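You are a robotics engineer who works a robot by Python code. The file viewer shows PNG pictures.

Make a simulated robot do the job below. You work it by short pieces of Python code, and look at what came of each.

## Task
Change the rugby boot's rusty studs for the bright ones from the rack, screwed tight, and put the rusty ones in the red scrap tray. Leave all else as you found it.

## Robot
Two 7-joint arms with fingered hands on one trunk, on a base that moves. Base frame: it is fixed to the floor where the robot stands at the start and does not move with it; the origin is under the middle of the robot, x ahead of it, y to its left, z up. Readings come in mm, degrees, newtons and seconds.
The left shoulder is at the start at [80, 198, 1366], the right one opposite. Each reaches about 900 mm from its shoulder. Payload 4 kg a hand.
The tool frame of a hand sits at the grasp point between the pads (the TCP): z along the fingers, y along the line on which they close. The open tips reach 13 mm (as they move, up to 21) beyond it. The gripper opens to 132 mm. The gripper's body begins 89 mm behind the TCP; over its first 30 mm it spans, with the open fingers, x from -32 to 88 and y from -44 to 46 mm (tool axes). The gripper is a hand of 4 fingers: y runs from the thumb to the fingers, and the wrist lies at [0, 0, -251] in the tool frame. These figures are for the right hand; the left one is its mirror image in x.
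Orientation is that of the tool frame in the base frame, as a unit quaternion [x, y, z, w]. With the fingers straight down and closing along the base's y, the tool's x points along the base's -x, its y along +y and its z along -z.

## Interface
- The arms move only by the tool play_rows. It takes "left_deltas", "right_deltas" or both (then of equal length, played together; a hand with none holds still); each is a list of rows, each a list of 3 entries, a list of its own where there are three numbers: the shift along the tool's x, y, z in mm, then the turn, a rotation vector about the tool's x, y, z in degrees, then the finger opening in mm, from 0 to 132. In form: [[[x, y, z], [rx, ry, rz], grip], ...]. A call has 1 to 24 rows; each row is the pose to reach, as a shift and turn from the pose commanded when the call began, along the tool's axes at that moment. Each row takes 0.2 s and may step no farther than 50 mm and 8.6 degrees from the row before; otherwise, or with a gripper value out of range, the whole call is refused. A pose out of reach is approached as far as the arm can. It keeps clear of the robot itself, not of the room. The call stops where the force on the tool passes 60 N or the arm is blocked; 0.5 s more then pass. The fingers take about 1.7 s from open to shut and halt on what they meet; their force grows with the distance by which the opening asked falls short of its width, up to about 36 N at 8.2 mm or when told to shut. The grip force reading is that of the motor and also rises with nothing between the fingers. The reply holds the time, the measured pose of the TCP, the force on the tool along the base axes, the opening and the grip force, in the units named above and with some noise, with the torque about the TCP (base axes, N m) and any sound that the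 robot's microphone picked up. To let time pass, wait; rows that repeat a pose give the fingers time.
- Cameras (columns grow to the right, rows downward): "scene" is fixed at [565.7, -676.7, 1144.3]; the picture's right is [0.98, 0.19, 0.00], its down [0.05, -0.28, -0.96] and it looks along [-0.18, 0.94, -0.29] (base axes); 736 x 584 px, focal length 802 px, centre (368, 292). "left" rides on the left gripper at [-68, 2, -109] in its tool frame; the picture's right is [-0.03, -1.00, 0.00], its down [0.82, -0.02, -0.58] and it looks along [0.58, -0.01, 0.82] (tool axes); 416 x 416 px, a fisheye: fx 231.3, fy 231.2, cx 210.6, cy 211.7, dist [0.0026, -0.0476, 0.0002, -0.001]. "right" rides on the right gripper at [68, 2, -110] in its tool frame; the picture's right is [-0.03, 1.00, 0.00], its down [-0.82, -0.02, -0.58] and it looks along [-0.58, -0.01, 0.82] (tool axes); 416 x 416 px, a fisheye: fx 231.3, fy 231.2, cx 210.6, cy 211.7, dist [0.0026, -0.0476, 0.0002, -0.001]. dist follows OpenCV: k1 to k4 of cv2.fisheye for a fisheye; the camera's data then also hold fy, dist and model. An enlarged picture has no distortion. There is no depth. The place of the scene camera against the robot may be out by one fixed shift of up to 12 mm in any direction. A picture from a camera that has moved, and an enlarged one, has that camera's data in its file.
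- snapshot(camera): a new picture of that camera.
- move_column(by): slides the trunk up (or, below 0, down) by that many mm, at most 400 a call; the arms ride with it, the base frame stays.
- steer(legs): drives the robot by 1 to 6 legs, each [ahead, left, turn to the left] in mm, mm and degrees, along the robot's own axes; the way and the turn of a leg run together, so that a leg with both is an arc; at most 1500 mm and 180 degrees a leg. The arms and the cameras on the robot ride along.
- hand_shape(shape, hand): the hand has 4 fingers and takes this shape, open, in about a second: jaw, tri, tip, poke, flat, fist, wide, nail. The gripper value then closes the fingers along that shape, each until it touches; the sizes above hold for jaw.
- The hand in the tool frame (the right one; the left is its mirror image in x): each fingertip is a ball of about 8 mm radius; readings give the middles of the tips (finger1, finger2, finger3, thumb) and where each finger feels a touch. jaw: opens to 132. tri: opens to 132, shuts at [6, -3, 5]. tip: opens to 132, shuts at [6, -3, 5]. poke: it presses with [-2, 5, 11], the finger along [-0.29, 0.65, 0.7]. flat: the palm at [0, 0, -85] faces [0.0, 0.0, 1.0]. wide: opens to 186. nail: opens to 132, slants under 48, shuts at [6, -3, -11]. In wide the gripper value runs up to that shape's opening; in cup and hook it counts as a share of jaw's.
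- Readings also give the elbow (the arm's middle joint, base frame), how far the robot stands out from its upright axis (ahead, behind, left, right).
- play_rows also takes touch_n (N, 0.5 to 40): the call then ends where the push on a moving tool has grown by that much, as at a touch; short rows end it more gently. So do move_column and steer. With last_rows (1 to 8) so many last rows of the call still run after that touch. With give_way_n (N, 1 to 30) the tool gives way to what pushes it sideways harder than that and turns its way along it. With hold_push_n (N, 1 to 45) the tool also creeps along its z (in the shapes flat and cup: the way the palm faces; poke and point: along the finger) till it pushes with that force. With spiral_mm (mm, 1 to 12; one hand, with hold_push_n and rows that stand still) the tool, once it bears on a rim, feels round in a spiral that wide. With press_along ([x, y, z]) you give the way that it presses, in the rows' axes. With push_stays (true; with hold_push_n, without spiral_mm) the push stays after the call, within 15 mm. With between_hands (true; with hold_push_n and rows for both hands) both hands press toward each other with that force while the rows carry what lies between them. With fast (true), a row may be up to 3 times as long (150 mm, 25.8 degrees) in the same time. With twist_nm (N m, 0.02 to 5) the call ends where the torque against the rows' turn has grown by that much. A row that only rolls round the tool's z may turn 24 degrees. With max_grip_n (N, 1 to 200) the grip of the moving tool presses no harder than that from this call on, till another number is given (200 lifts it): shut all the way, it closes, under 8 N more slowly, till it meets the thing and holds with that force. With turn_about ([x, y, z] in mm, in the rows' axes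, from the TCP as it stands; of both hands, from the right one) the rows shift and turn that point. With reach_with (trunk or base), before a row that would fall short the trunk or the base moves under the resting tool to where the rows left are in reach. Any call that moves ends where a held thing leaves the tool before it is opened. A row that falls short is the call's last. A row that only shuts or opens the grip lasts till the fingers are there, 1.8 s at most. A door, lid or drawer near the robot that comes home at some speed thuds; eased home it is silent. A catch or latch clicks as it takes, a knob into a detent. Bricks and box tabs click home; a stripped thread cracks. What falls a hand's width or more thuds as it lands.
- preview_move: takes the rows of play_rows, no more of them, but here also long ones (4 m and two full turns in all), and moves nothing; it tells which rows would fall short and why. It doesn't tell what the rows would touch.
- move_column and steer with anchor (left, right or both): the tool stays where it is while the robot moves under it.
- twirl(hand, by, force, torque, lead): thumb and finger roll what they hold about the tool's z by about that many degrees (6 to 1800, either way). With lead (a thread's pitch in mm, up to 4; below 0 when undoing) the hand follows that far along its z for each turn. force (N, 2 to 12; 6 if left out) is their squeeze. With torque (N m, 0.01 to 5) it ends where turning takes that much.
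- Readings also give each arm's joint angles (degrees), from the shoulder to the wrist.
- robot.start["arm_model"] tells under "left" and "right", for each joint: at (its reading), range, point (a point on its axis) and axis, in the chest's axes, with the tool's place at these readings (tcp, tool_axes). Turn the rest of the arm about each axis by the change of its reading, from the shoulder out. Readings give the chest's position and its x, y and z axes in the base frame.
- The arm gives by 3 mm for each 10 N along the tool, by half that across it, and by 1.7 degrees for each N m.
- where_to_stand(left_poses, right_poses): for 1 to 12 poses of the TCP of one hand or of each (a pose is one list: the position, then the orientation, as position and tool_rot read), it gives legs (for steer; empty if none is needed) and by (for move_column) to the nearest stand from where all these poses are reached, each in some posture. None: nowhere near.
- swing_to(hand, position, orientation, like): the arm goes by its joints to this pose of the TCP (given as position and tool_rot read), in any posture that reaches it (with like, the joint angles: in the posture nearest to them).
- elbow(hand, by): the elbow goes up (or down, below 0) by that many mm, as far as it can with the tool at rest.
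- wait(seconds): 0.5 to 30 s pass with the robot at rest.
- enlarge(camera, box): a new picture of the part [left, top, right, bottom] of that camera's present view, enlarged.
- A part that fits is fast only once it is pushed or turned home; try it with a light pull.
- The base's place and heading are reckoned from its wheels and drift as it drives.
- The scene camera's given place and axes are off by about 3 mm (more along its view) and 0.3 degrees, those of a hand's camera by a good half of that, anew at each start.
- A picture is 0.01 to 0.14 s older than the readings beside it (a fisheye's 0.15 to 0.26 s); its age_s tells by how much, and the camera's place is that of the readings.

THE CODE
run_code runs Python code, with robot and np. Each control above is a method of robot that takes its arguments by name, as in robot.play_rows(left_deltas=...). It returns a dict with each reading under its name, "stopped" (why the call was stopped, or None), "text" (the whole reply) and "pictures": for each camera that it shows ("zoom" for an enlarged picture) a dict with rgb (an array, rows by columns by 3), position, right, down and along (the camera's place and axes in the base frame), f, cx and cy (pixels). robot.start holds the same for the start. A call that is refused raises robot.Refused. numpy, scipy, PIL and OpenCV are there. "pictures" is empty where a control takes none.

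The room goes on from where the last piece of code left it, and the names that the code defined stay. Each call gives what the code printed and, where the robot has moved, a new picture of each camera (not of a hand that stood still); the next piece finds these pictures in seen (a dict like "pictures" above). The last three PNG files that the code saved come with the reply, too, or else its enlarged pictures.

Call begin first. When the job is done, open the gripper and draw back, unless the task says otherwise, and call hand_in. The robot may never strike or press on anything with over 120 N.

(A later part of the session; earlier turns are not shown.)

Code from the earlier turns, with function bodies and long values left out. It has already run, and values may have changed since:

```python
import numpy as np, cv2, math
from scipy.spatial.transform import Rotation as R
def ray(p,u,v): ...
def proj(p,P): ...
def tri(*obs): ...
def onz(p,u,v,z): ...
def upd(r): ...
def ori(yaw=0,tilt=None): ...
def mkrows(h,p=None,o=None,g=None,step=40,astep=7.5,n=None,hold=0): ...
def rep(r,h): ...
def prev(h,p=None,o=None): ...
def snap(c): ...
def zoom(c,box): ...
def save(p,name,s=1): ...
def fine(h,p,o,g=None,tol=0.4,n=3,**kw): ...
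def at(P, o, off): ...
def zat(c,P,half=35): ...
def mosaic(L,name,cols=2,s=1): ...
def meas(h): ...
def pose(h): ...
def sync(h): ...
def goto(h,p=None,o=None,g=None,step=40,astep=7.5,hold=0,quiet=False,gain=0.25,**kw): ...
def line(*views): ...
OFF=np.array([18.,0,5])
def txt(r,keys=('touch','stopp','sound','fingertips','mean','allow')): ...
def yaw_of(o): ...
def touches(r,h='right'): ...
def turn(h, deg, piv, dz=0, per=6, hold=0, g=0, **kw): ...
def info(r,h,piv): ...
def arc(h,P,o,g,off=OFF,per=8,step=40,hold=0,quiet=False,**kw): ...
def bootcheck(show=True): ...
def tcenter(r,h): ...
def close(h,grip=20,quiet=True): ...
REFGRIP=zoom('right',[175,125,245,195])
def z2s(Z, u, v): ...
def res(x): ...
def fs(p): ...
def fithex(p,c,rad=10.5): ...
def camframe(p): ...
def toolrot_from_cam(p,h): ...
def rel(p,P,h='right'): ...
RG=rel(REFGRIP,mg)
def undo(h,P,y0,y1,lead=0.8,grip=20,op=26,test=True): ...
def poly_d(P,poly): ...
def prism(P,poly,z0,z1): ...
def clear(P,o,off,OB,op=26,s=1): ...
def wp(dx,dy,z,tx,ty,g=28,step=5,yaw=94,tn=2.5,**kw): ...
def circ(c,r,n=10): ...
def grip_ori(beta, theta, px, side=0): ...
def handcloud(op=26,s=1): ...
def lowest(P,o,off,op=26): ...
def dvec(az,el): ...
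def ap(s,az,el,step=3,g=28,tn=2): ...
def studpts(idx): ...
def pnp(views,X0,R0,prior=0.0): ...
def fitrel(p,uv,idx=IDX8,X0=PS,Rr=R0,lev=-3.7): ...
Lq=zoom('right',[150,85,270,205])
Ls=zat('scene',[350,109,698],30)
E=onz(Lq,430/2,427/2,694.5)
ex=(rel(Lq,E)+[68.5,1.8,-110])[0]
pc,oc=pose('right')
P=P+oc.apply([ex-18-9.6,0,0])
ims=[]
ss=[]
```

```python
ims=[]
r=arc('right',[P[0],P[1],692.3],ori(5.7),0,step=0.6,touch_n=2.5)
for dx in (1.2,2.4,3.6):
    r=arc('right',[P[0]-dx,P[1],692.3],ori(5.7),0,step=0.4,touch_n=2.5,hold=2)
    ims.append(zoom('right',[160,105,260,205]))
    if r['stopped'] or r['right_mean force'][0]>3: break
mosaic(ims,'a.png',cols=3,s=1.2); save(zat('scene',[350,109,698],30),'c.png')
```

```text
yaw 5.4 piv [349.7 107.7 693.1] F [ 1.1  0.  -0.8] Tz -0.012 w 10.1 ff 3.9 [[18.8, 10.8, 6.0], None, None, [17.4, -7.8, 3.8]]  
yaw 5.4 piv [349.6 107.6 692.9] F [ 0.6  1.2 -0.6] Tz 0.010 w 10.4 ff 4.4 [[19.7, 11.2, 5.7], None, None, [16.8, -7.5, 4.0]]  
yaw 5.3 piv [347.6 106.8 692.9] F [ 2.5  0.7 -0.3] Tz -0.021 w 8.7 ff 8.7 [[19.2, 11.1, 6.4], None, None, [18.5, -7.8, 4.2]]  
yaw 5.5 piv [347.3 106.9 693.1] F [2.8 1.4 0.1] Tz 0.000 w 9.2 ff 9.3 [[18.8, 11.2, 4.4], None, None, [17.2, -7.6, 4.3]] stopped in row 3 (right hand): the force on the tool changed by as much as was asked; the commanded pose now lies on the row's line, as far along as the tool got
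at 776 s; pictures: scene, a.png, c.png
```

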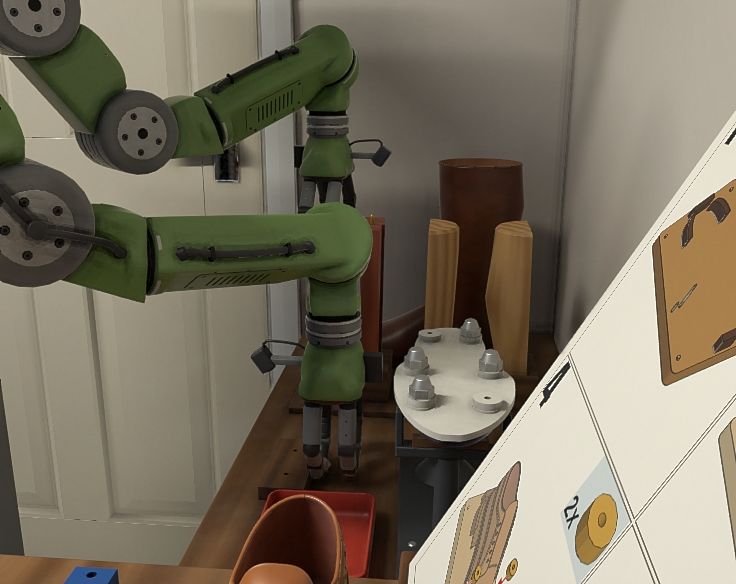

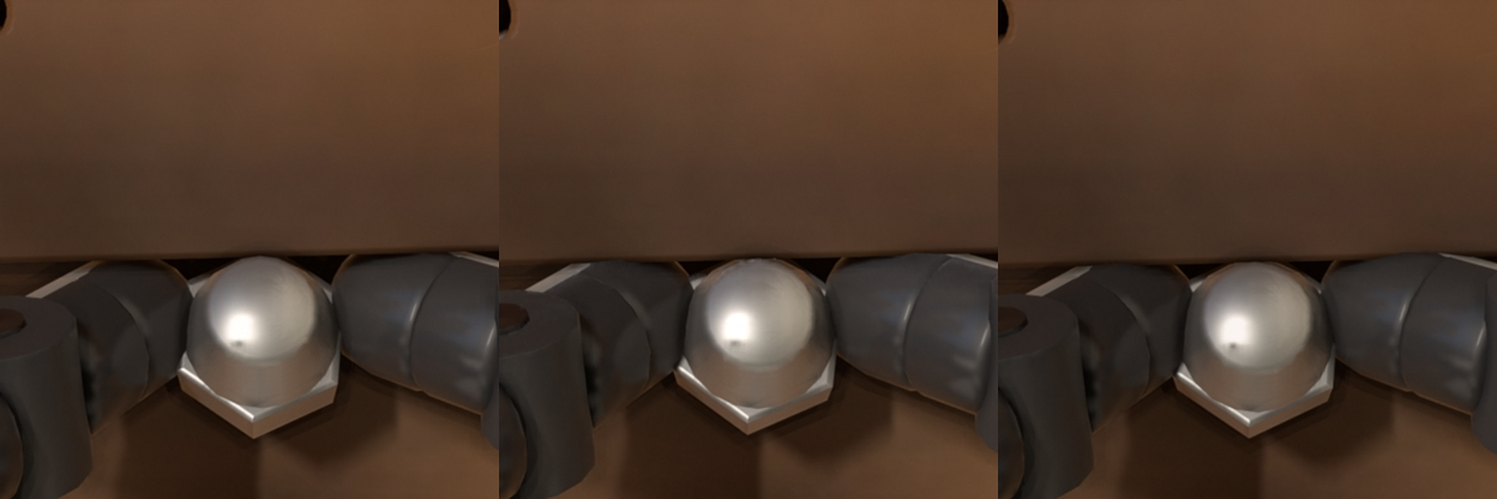

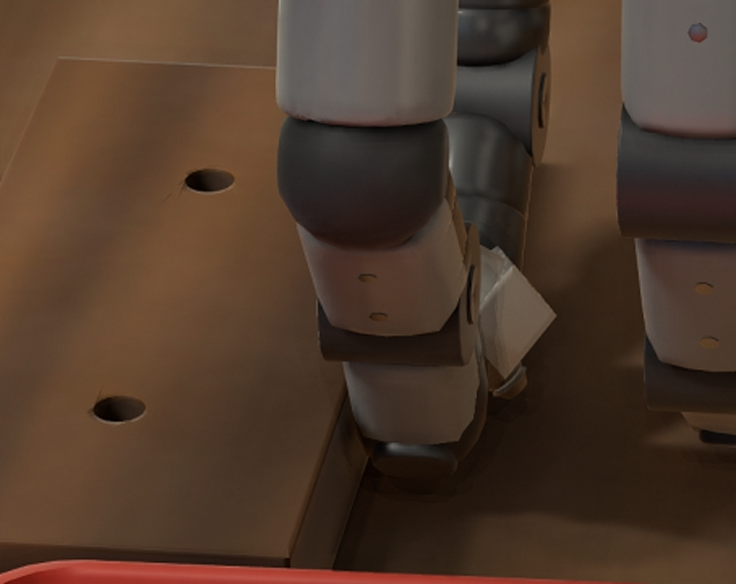

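```python
r=arc('right',[353,108,695],ori(5.7),0,step=1.5,touch_n=3)
r=arc('right',[380,125,697],ori(5.7),0,step=4,touch_n=3)
r=arc('right',[380,125,686],ori(5.7),0,step=0.5,touch_n=1.2)
ims=[zoom('right',[160,105,260,205])]
r=arc('right',None,None,30,hold=5)
ims.append(zoom('right',[160,105,260,205])); 
r=arc('right',[380,125,730],ori(5.7),30,step=5)
Lr=zat('right',[380,125,690],30); ims.append(Lr)
mosaic(ims,'a.png',cols=3,s=1.2); Lrs=zat('scene',[380,125,690],20); save(Lrs,'c.png'); save(Lr,'b.png',2)
```

```text
yaw 5.7 piv [353.7 109.  693.4] F [-0.6  0.7 -1. ] Tz 0.034 w 10.0 ff 4.0 [[19.2, 10.3, 6.5], None, None, [17.6, -8.3, 4.3]]  
yaw 5.8 piv [379.4 125.6 697.2] F [-0.5  1.3  0.2] Tz -0.006 w 10.4 ff 3.8 [[18.9, 10.7, 5.0], None, None, [18.0, -8.0, 3.6]]  
yaw 5.8 piv [381.  125.9 690.5] F [-0.8  1.1 -0.3] Tz 0.031 w 9.0 ff 3.9 [[19.4, 10.5, 5.8], None, None, [17.6, -7.7, 4.9]] stopped in row 16 (right hand): the force on the tool changed by as much as was asked; the commanded pose now lies on the row's line, as far along as the tool got 
yaw 5.8 piv [381.  126.  690.6] F [ 0.1 -0.2  0.3] Tz 0.017 w 30.3 ff 0.2 None  
yaw 5.7 piv [379.6 125.2 729.4] F [0.2 0.4 0.5] Tz 0.007 w 29.2 ff 0.1 None
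at 787 s; pictures: scene, right, a.png, c.png, b.png
```

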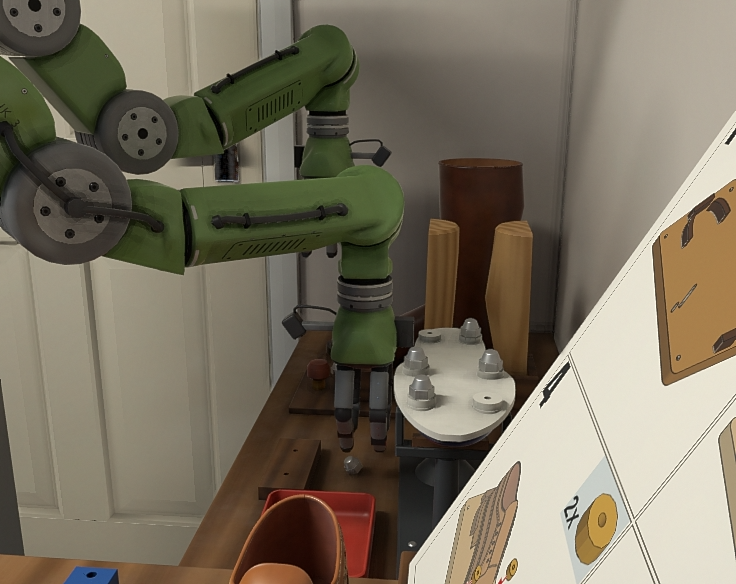

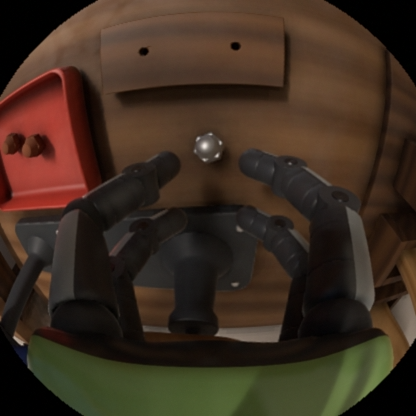

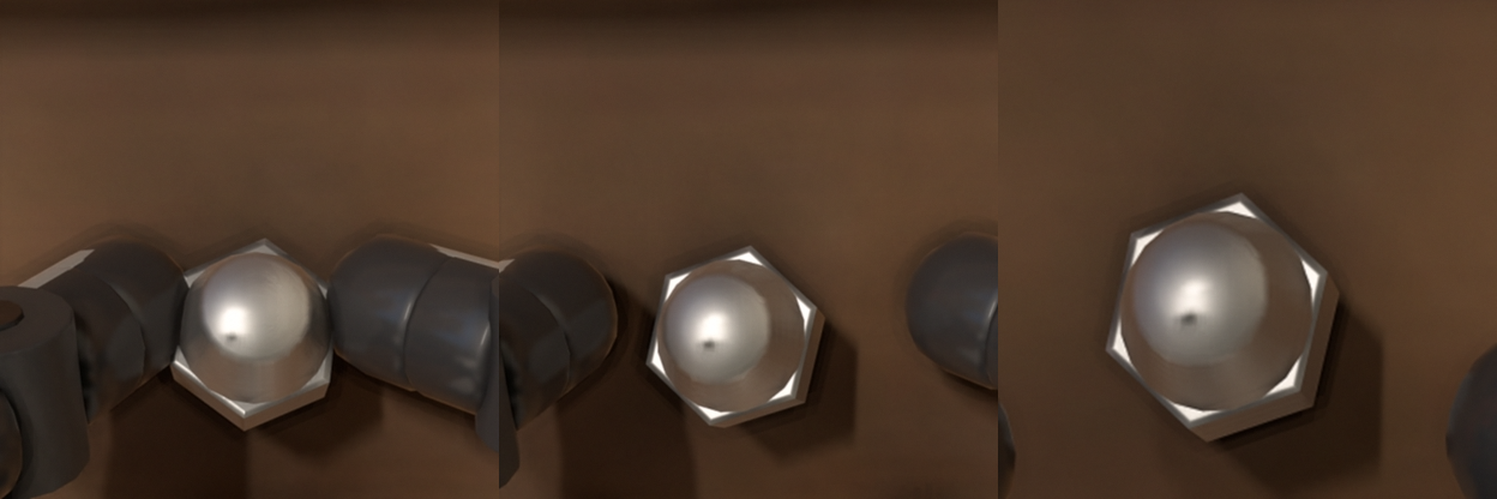

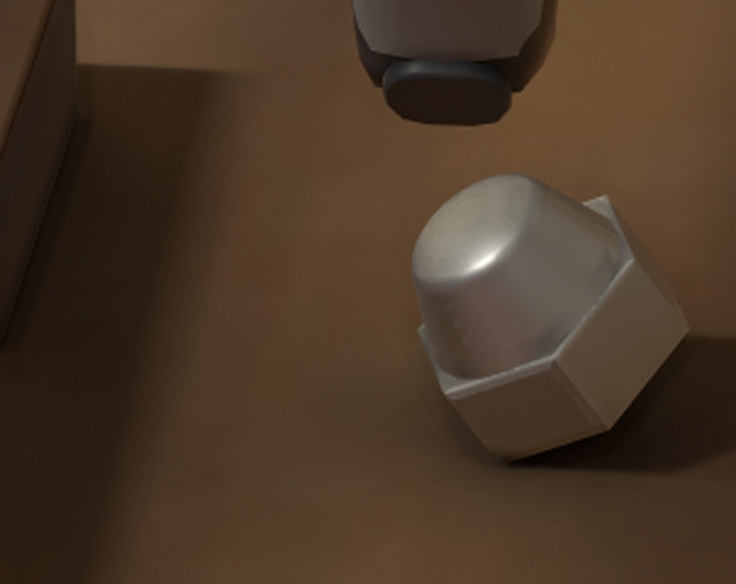

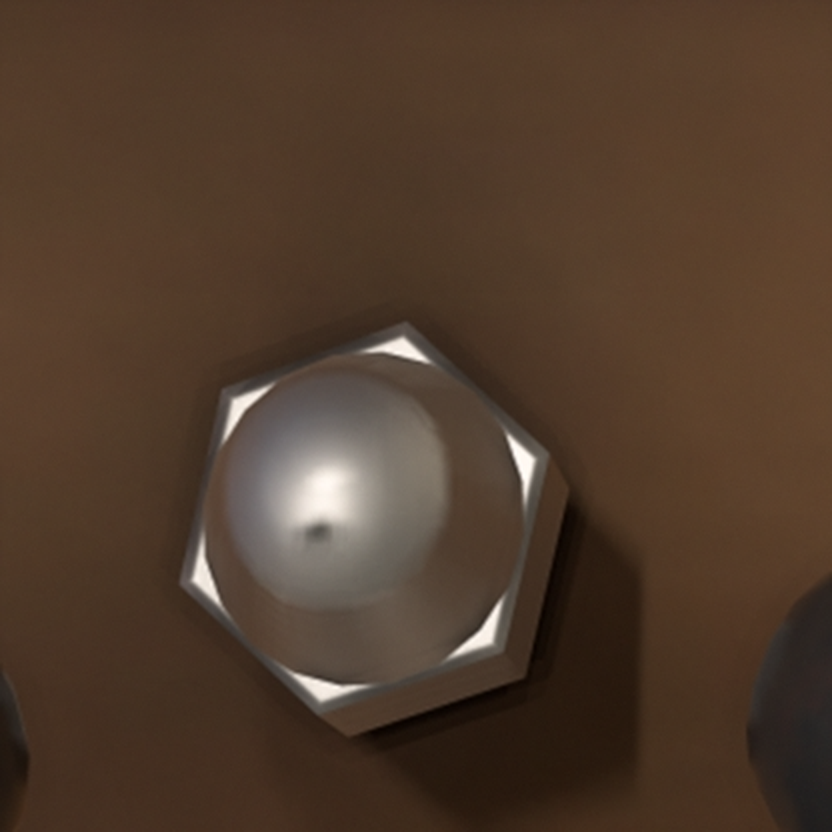

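```python
uv=np.array([(322,713),(503,652),(549,455),(407,321),(222,388),(180,585),(348,738),(526,678),(569,488)])/2
IDX9=[(i,0) for i in range(6)]+[(0,1),(1,1),(2,1)]
pc,oc=pose('right')
Xs,Rs=pnp([(Lr,IDX9,uv)],np.array([380,122,691.]),R.from_euler('y',-25,degrees=True)*R.from_euler('z',-10,degrees=True))
d=rel(Lr,Xs)-RG; print('grip point (commanded frame)',pc+oc.apply(OFF+d))
for i in range(6): print(i,Rs.apply([math.cos(math.radians(60*i)),math.sin(math.radians(60*i)),0]).round(2).tolist())
uv2=np.array([(447,398),(553,359),(633,260),(605,197),(504,462),(609,430),(689,327)])
pnp([(fs(Lrs),[(4,0),(5,0),(0,0),(1,0),(4,1),(5,1),(0,1)],uv2)],Xs,Rs)
```

```text
hex top centre [382.7 122.2 694.8] axis [-0.515, -0.229, 0.826] az -156.0 tilt 34.3 rms 0.66
grip point (commanded frame) [381.  123.8 692.8]
0 [0.86, -0.16, 0.49]
1 [0.45, 0.75, 0.49]
2 [-0.41, 0.91, -0.0]
3 [-0.86, 0.16, -0.49]
4 [-0.45, -0.75, -0.49]
5 [0.41, -0.91, 0.0]
hex top centre [382.  124.4 689.5] axis [-0.529, -0.213, 0.821] az -158.1 tilt 34.8 rms 1.79
at 787 s; pictures: none, as the robot has not moved
```

```python
oG=grip_ori(203.5,34,18,0); ax=-oG.apply([0,0,1]); PG=np.array([382.8,123.5,690.2]); print(ax)
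prev('right',at(PG+45*ax,oG,OFF),oG)
r=arc('right',PG+45*ax,oG,32,per=3,step=5,touch_n=4); print(r['right_joint angles'],r['right_elbow'])
r=arc('right',PG+16*ax,oG,32,step=3,touch_n=2)
Lr=zoom('right',[165,110,255,200]); save(Lr,'b.png',2)
```

```text
[-0.5 -0.2  0.8]
every row is in reach
right fingertips at the last pose, as now bent (base frame): [[351.0, 135.0, 726.0], [377.0, 146.0, 747.0], [396.0, 104.0, 747.0], [369.0, 93.0, 726.0]]
yaw 23.8 piv [357.9 114.3 726. ] F [-0.2 -0.4 -1. ] Tz -0.013 w 30.7 ff 0.0 None  
[-58.6, -8.4, 4.8, 91.9, 138.2, 71.8, 111.1] [79.6, -194.4, 994.6]
yaw 23.6 piv [373.2 119.6 702.2] F [ 0.3  1.  -0.2] Tz -0.000 w 30.7 ff 0.1 None
at 793 s; pictures: scene, right, b.png
```

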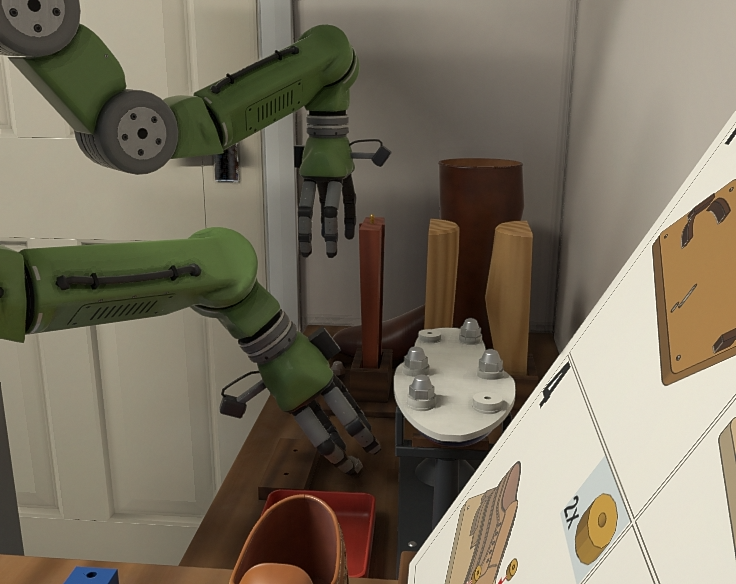

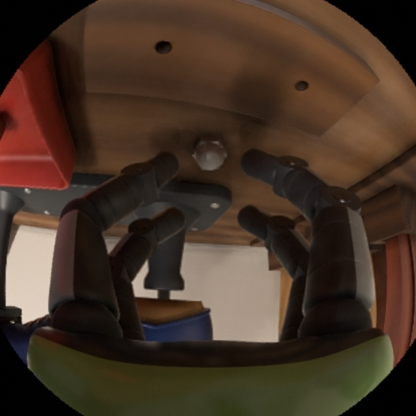

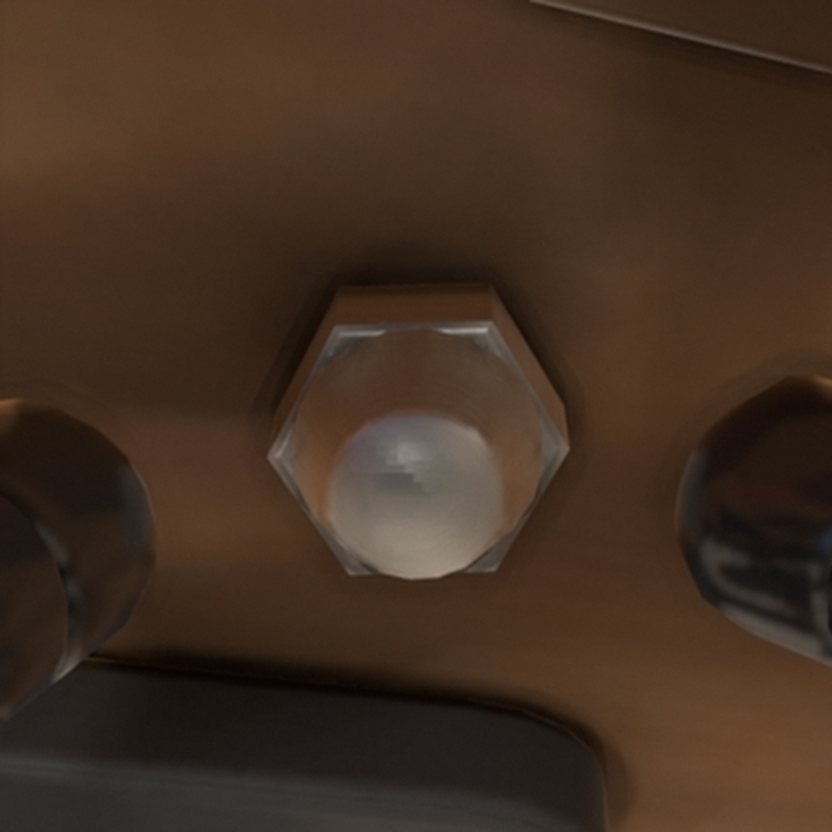

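```python
uv=np.array([(349,575),(497,572),(570,448),(493,322),(333,324),(268,457),(492,284),(339,286),(566,408)])/2
IDXd=[(i,0) for i in range(6)]+[(3,1),(4,1),(2,1)]
Xs,Rs=pnp([(Lr,IDXd,uv)],Xs,Rs)
pc,oc=pose('right'); d=rel(Lr,Xs)-RG; print('tool shift',d,'stud axis in tool',oc.inv().apply(Rs.apply([0,0,1])).round(3).tolist()); T_=pc+oc.apply(OFF+d); print(T_)
r=arc('right',T_+4*ax,oG,27,step=1.5,touch_n=1.8)
if not r['stopped']: r=arc('right',T_-2*ax,oG,27,step=0.5,touch_n=1.3)
Lr=zoom('right',[175,125,245,195]); mosaic([REFGRIP,Lr],'b.png',s=1.7)
```

```text
hex top centre [381.3 122.5 691.3] axis [-0.487, -0.228, 0.843] az -154.9 tilt 32.6 rms 0.42
tool shift [ 0.6  0.3 16.3] stud axis in tool [-0.026, -0.016, -1.0]
[382.2 123.6 689.4]
yaw 23.6 piv [380.1 122.5 691.8] F [ 0.3 -0.5 -0.2] Tz -0.027 w 26.8 ff 0.1 None  
yaw 23.5 piv [381.8 123.9 690.6] F [0.  0.5 2.4] Tz 0.006 w 26.8 ff 0.0 [[22.9, 19.9, 14.1], None, None, None] stopped in row 5 (right hand): the force on the tool changed by as much as was asked; the commanded pose now lies on the row's line, as far along as the tool got
at 797 s; pictures: scene, right, b.png
```

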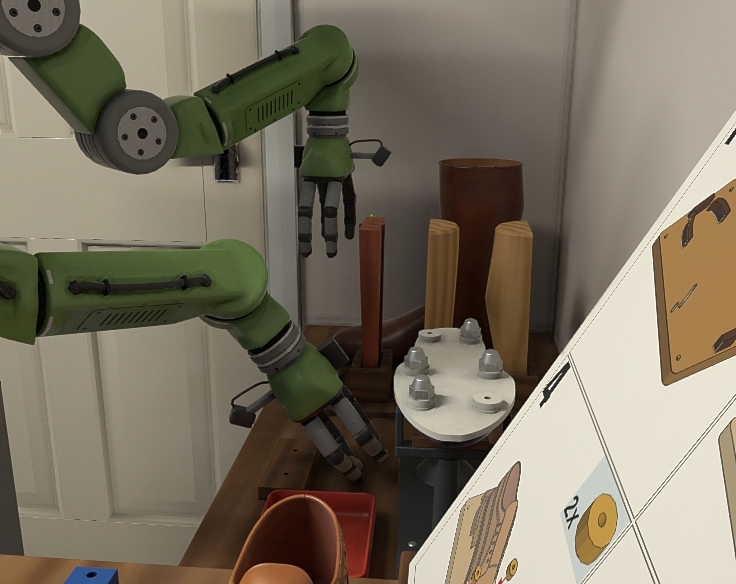

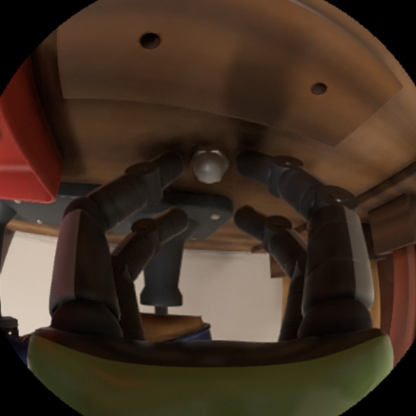

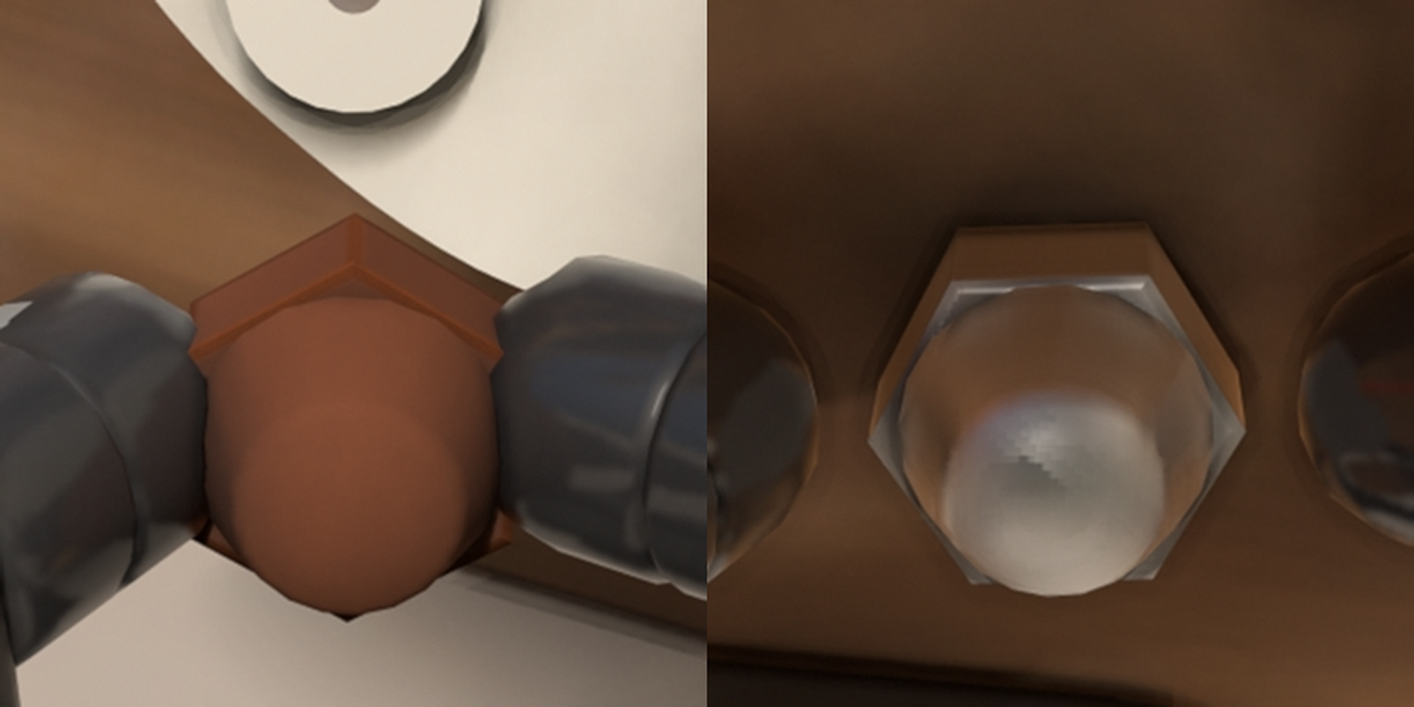

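```python
pc,oc=pose('right'); P=pc+oc.apply(OFF)
r=arc('right',P+[0,0,0.5],oc,27,quiet=True)
for i in range(6):
    r=arc('right',None,None,0,hold=2,max_grip_n=5,quiet=True)
    if r['right_finger_force']>3.3 and tcenter(r,'right') is not None and i>1: break
r=arc('right',None,None,0,hold=3,max_grip_n=8)
ims=[zoom('right',[175,125,245,195])]
r=arc('right',P+[0,0,8],oc,0,step=1,touch_n=3,hold=2)
ims.append(zoom('right',[175,125,245,195])); mosaic(ims,'a.png',s=1.6)
```

```text
yaw 23.6 piv [381.9 124.1 692.4] F [-0.3  0.   0.1] Tz 0.002 w 11.7 ff 4.2 [[16.6, 10.7, 6.8], None, None, [16.3, -9.8, 5.7]]  
yaw 23.6 piv [379.5 122.7 699. ] F [ 0.2  0.2 -0.1] Tz -0.019 w 12.0 ff 3.4 [[16.9, 10.9, 6.9], None, None, [16.9, -10.3, 6.6]]
at 804 s; pictures: scene, right, a.png
```

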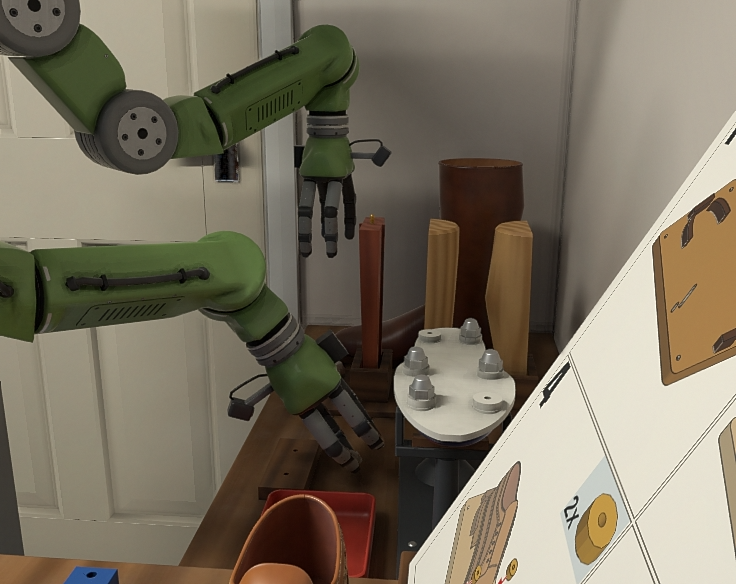

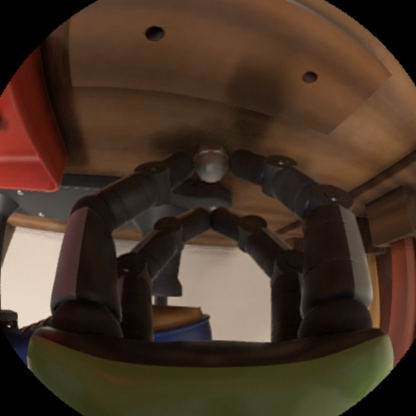

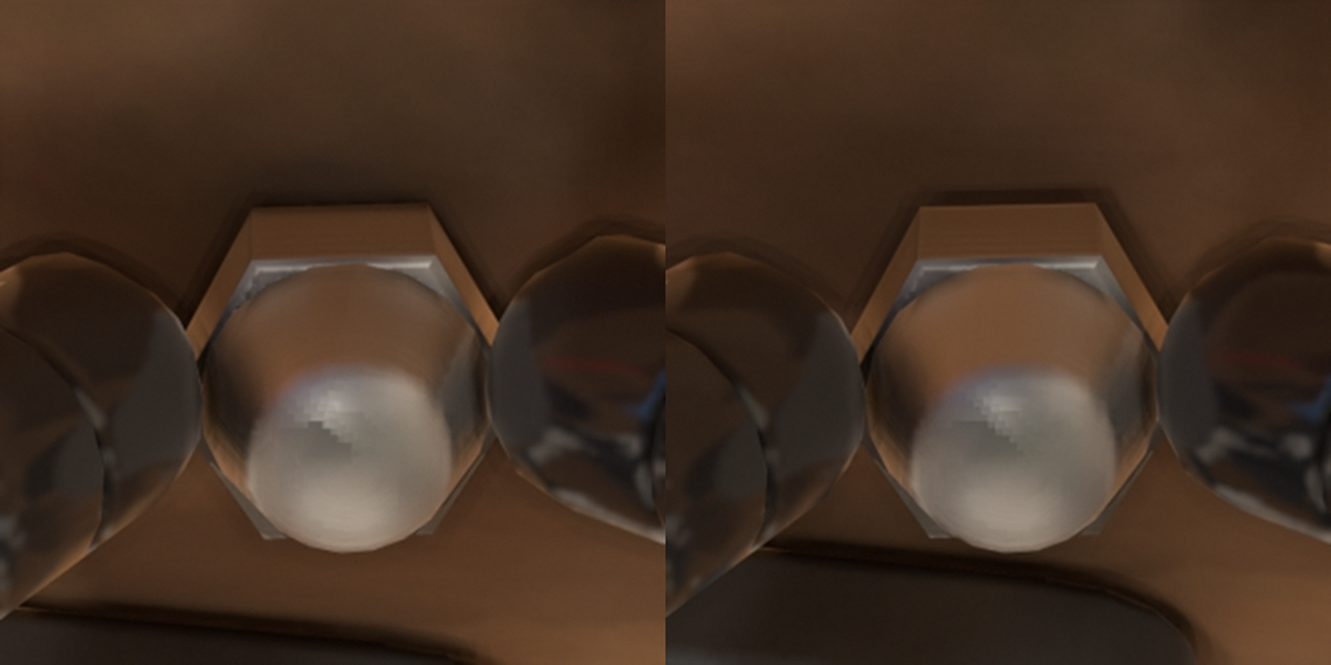

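```python
r=arc('right',[360,110,725],ori(40),0,step=5,per=4,touch_n=4)
r=arc('right',[317,81,728],ori(100),0,step=8,per=6,touch_n=4); print(r['right_joint angles'])
Lt=zoom('right',[165,105,255,195]); Lts=zat('scene',[317,81,712],25); save(Lt,'a.png',2); save(Lts,'b.png',1.3)
```

```text
yaw 40.0 piv [360.2 108.9 724.9] F [-1.7  0.3 -0.9] Tz 0.044 w 11.5 ff 3.6 [[16.4, 11.8, 7.0], None, None, [16.8, -9.2, 5.5]]  
yaw 100.0 piv [316.7  79.4 728. ] F [-0.8  0.1 -0.2] Tz -0.006 w 11.5 ff 3.5 [[17.1, 11.2, 7.5], None, None, [17.4, -9.0, 6.3]]  
[-51.6, -2.1, 16.0, 78.6, 142.9, 113.3, 4.5]
at 809 s; pictures: scene, right, a.png, b.png
```

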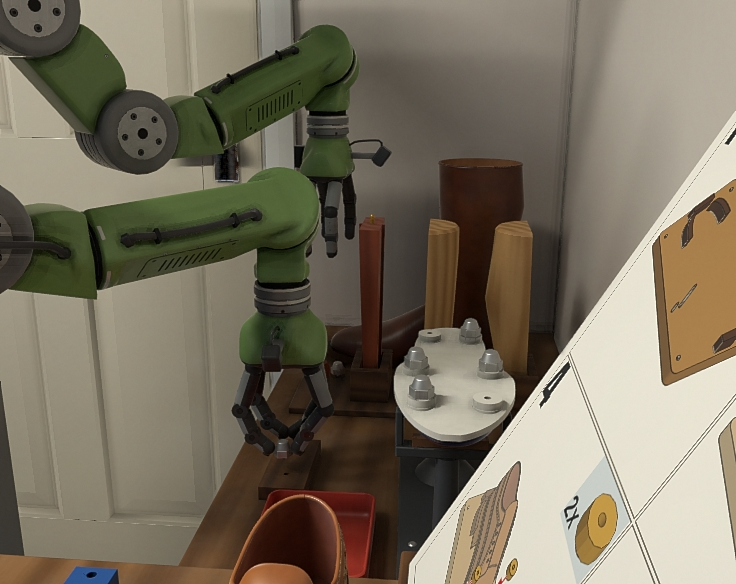

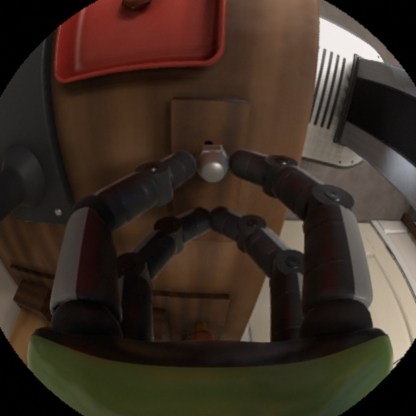

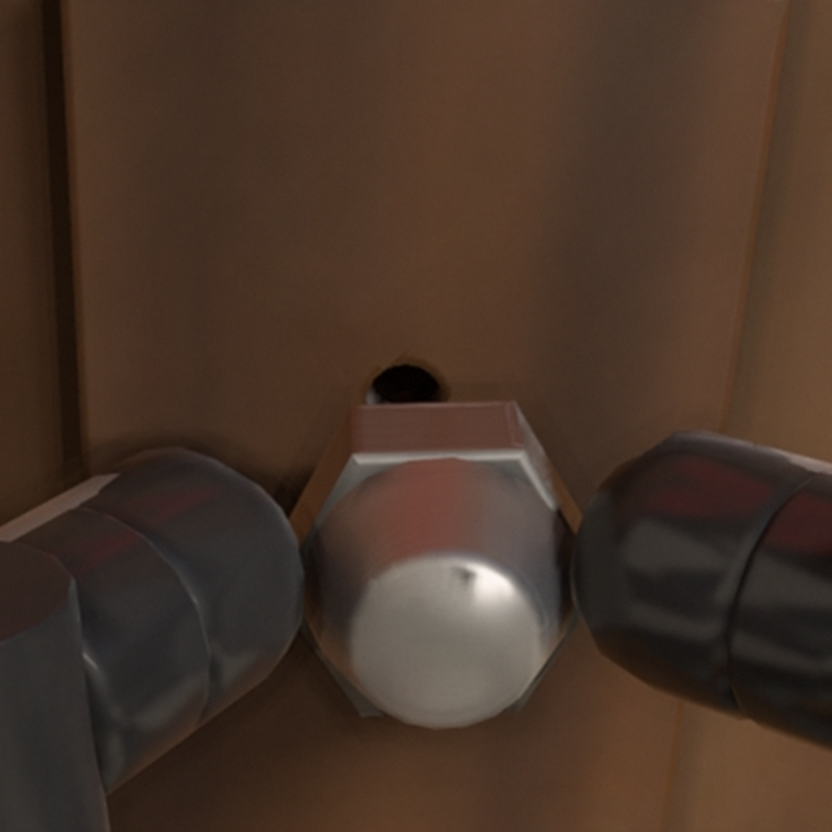

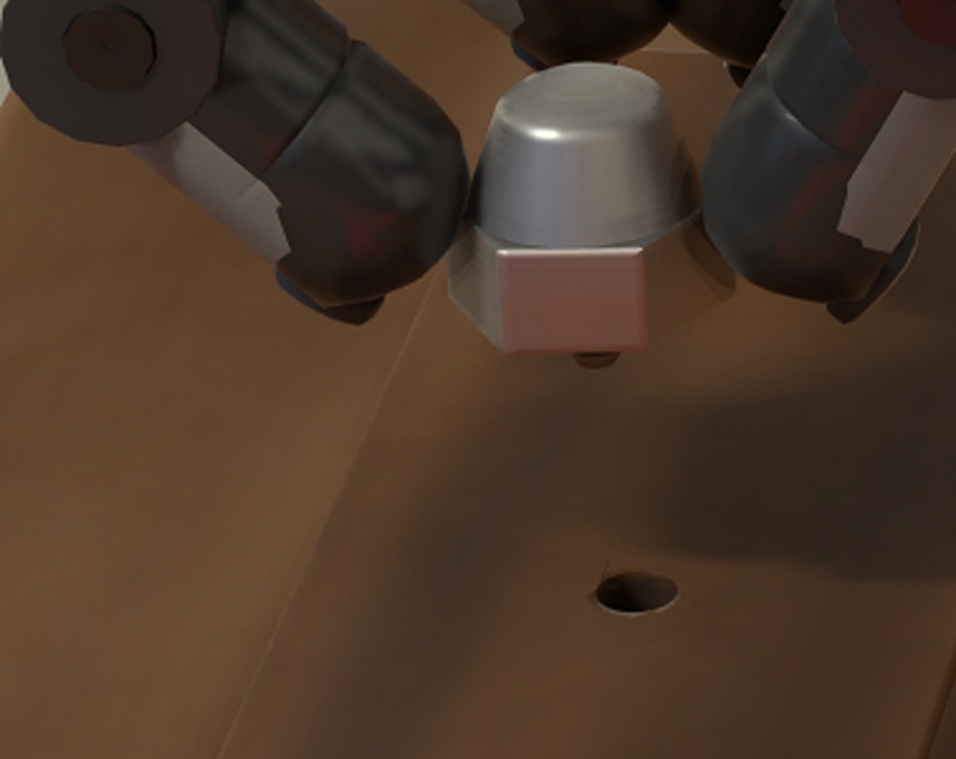

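```python
uv=np.array([(361,716),(516,712),(527,453),(355,457),(516,401),(356,406)])/2
IDXe=[(0,0),(1,0),(3,0),(4,0),(3,1),(4,1)]
pc,oc=pose('right'); P=pc+oc.apply(OFF)
Xs,Rs=pnp([(Lt,IDXe,uv)],P,R.from_euler('z',70,degrees=True))
tip=Xs+Rs.apply([0,0,-11.7]); Hh=onz(Lt,405/2,398/2,694.5); print('tip',tip,'hole',Hh,'diff',Hh-tip)
# scene check: shift camera so that it agrees on the hole
q=fs(Lts); Hs=onz(q,637/1.3,592/1.3,694.5); q['position']=q['position']+(Hh-Hs)
print('tip seen by scene at',np.array([597,358])/1.3,'predicted',proj(q,tip))
uv2=np.array([(499,250),(643,249),(504,350),(648,348),(448,296),(736,285)])/1.3
Xs,Rs=pnp([(Lt,IDXe,uv),(q,[(3,0),(4,0),(3,1),(4,1),(2,1),(5,1)],uv2)],Xs,Rs)
tip=Xs+Rs.apply([0,0,-11.7]); print('tip',tip,'diff',Hh-tip,proj(q,tip))
```

```text
hex top centre [316.1  79.3 728.5] axis [-0.05, 0.067, 0.996] az 126.7 tilt 4.8 rms 0.72
tip [316.7  78.5 716.9] hole [318.5  78.8 694.5] diff [  1.9   0.2 -22.4]
tip seen by scene at [459.2 275.4] predicted [463.4 243.1]
hex top centre [315.5  80.4 725.4] axis [-0.043, 0.045, 0.998] az 133.6 tilt 3.6 rms 2.35
tip [316.   79.8 713.8] diff [  2.5  -1.1 -19.3] [461.4 265.7]
at 809 s; pictures: none, as the robot has not moved
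```

```python
P=P+[2.2,-0.6,0]
r=arc('right',[P[0],P[1],712],oc,0,step=2,touch_n=1.5)
a=zat('scene',[317,81,702],25)
r=arc('right',[P[0],P[1],702],oc,0,step=0.5,touch_n=1.2)
b=zat('scene',[317,81,702],25); mosaic([a,b],'a.png')
```

```text
yaw 100.0 piv [319.5  79.5 713.3] F [-0.3 -1.   0.3] Tz -0.002 w 11.5 ff 3.5 [[17.3, 12.6, 7.2], None, None, [16.3, -8.4, 6.4]]  
yaw 99.8 piv [318.2  78.3 704.2] F [ 0.2  0.6 -0.4] Tz 0.025 w 12.8 ff 4.1 [[16.1, 11.7, 6.8], None, None, [16.6, -8.4, 5.9]] stopped in row 19 (right hand): the force on the tool changed by as much as was asked; the commanded pose now lies on the row's line, as far along as the tool got
at 816 s; pictures: scene, right, a.png
```

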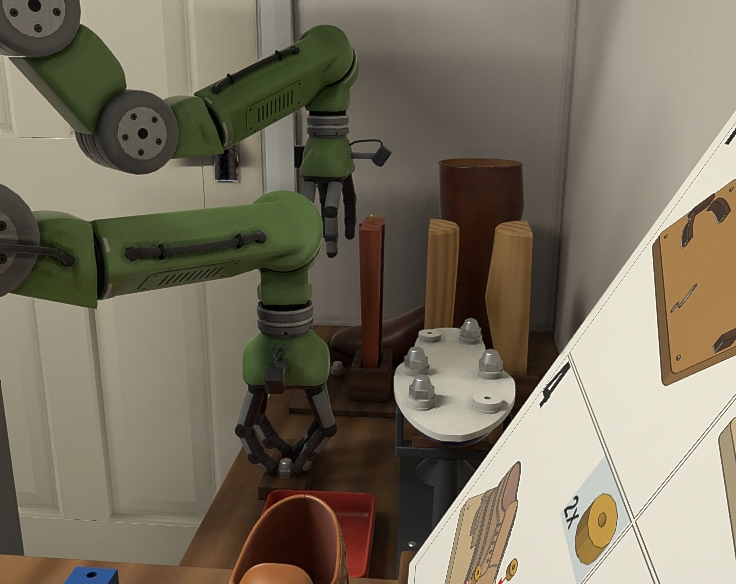

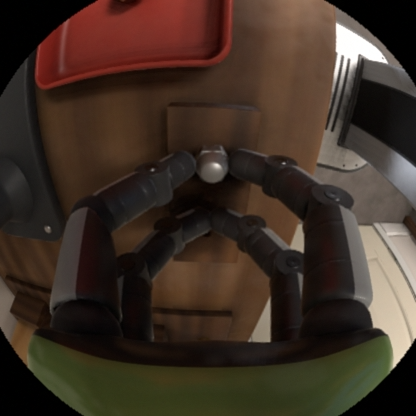

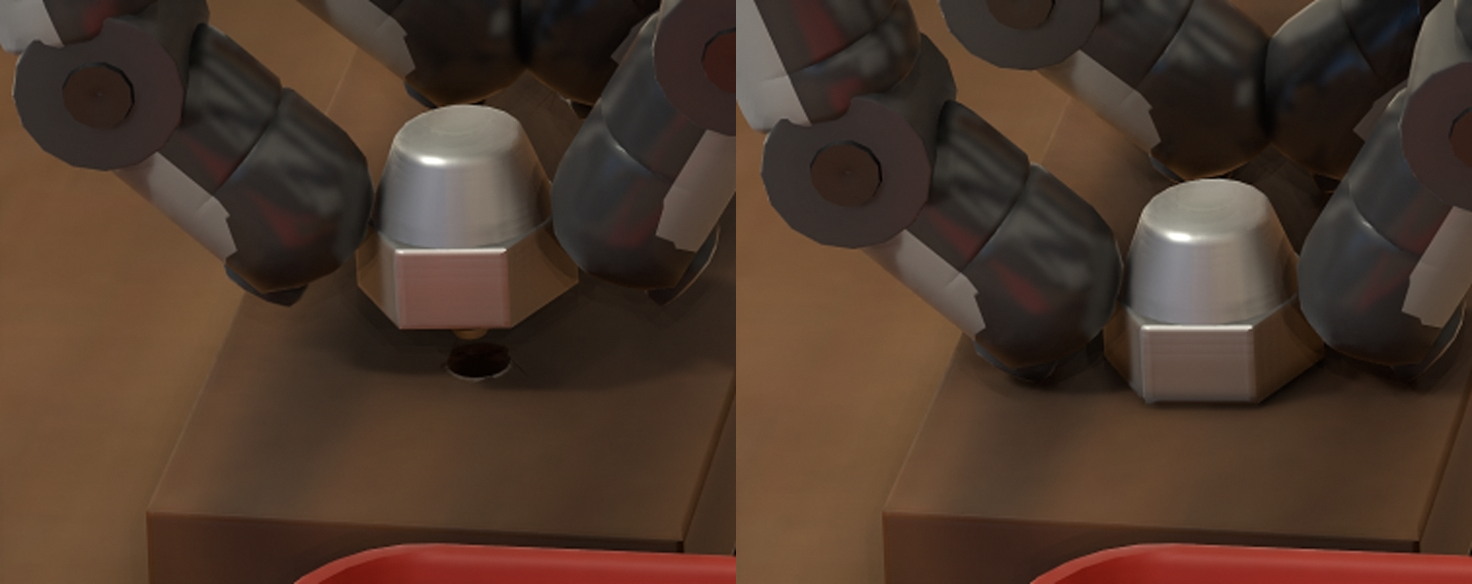

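```python
pc,oc=pose('right'); P=pc+oc.apply(OFF)
r=arc('right',P+[0,0,0.5],None,28,hold=4,quiet=True)
r=arc('right',P+[0,0,20],None,28,step=4,quiet=True)
r=arc('right',P+[0,0,20],ori(70),28,hold=1)
Lu=zoom('right',[165,110,255,200]); save(Lu,'a.png',2)
```

```text
yaw 70.0 piv [319.   79.8 724.5] F [ 0.4 -0.2 -0.4] Tz 0.012 w 29.6 ff 0.0 None
at 821 s; pictures: scene, right, a.png
```

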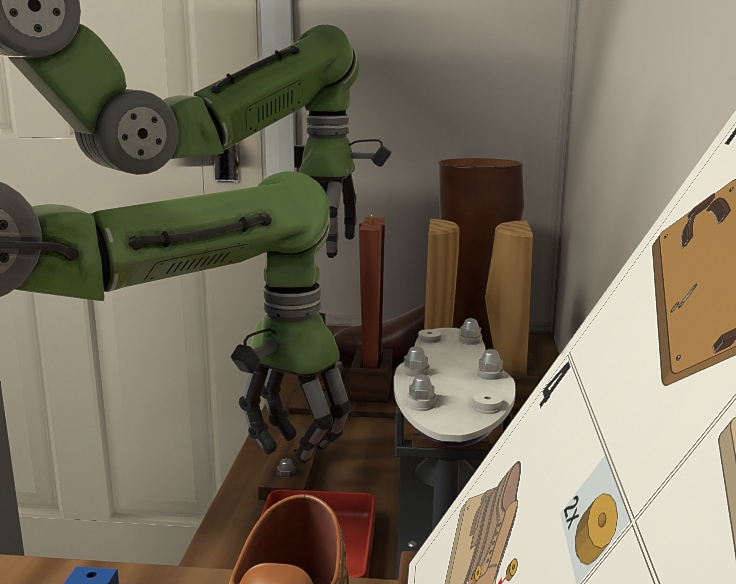

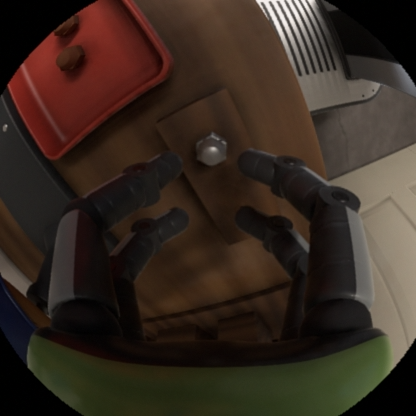

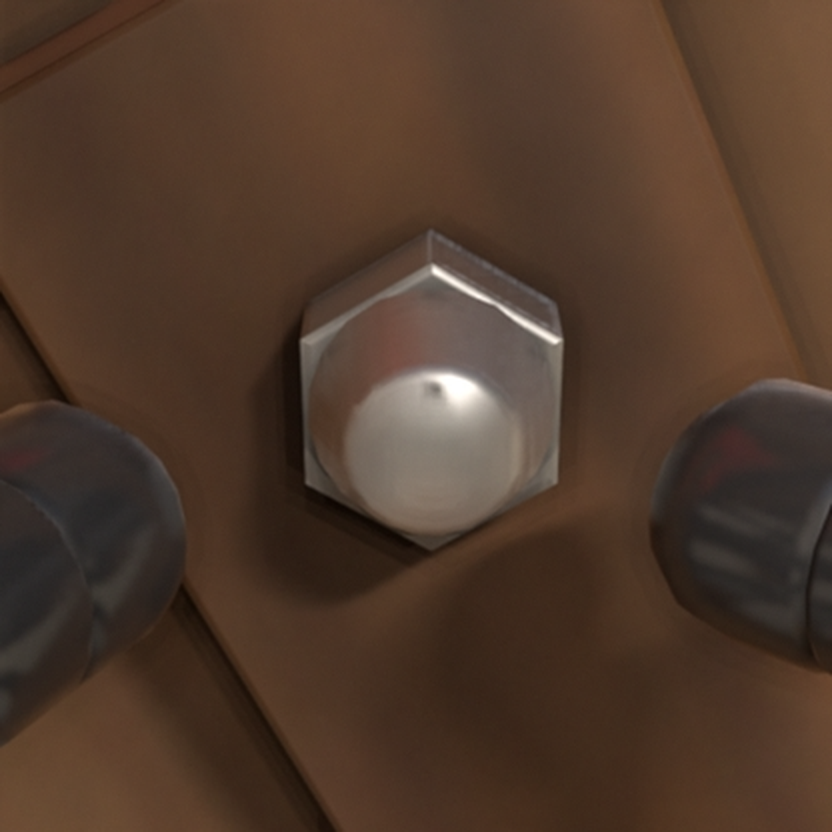

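```python
uv=np.array([(431,550),(557,483),(563,341),(433,263),(300,340),(305,484)])/2
RK1,_=fithex(Lu,uv); pc,oc=pose('right'); d=rel(Lu,RK1)-RG; RK1c=pc+oc.apply(OFF+d); print(RK1c)
r=arc('right',[370,-20,800],ori(70),28,step=15,touch_n=5)
sync('left')
G6=snap('left'); G6z=zat('left',[315,370,705],65); G6s=zat('scene',[320,370,715],45)
r=goto('left',[240,400,860],ori(0),g=100,step=10,touch_n=4)
G7=snap('left'); G7z=zat('left',[315,370,705],65)
save(G6z,'a.png',2); save(G7z,'b.png',2); save(G6s,'c.png',1.3); print(r['left_joint angles'],r['left_elbow'])
```

```text
hex centre [318.4  78.9 704.9] corner angle 8.7 radii [10.4 10.5 10.5 10.5 10.5 10.6]
[316.7  77.6 702.6]
yaw 70.2 piv [370.5 -19.4 800.2] F [-0.3 -0.9  0. ] Tz -0.010 w 29.6 ff 0.1 None  
left t 829.5 stop None p [238.5, 399.0, 860.9] q [0.0, 1.0, 0.0, 0.0] F [-0.3, 0.0, 0.1] T [-0.02, -0.01, 0.0] w 99.8 ff 0.0
[52.1, -42.7, 54.4, 97.0, 53.5, -139.4, 91.4] [53.1, 161.2, 1048.1]
at 830 s; pictures: scene, right, left, a.png, b.png, c.png
```

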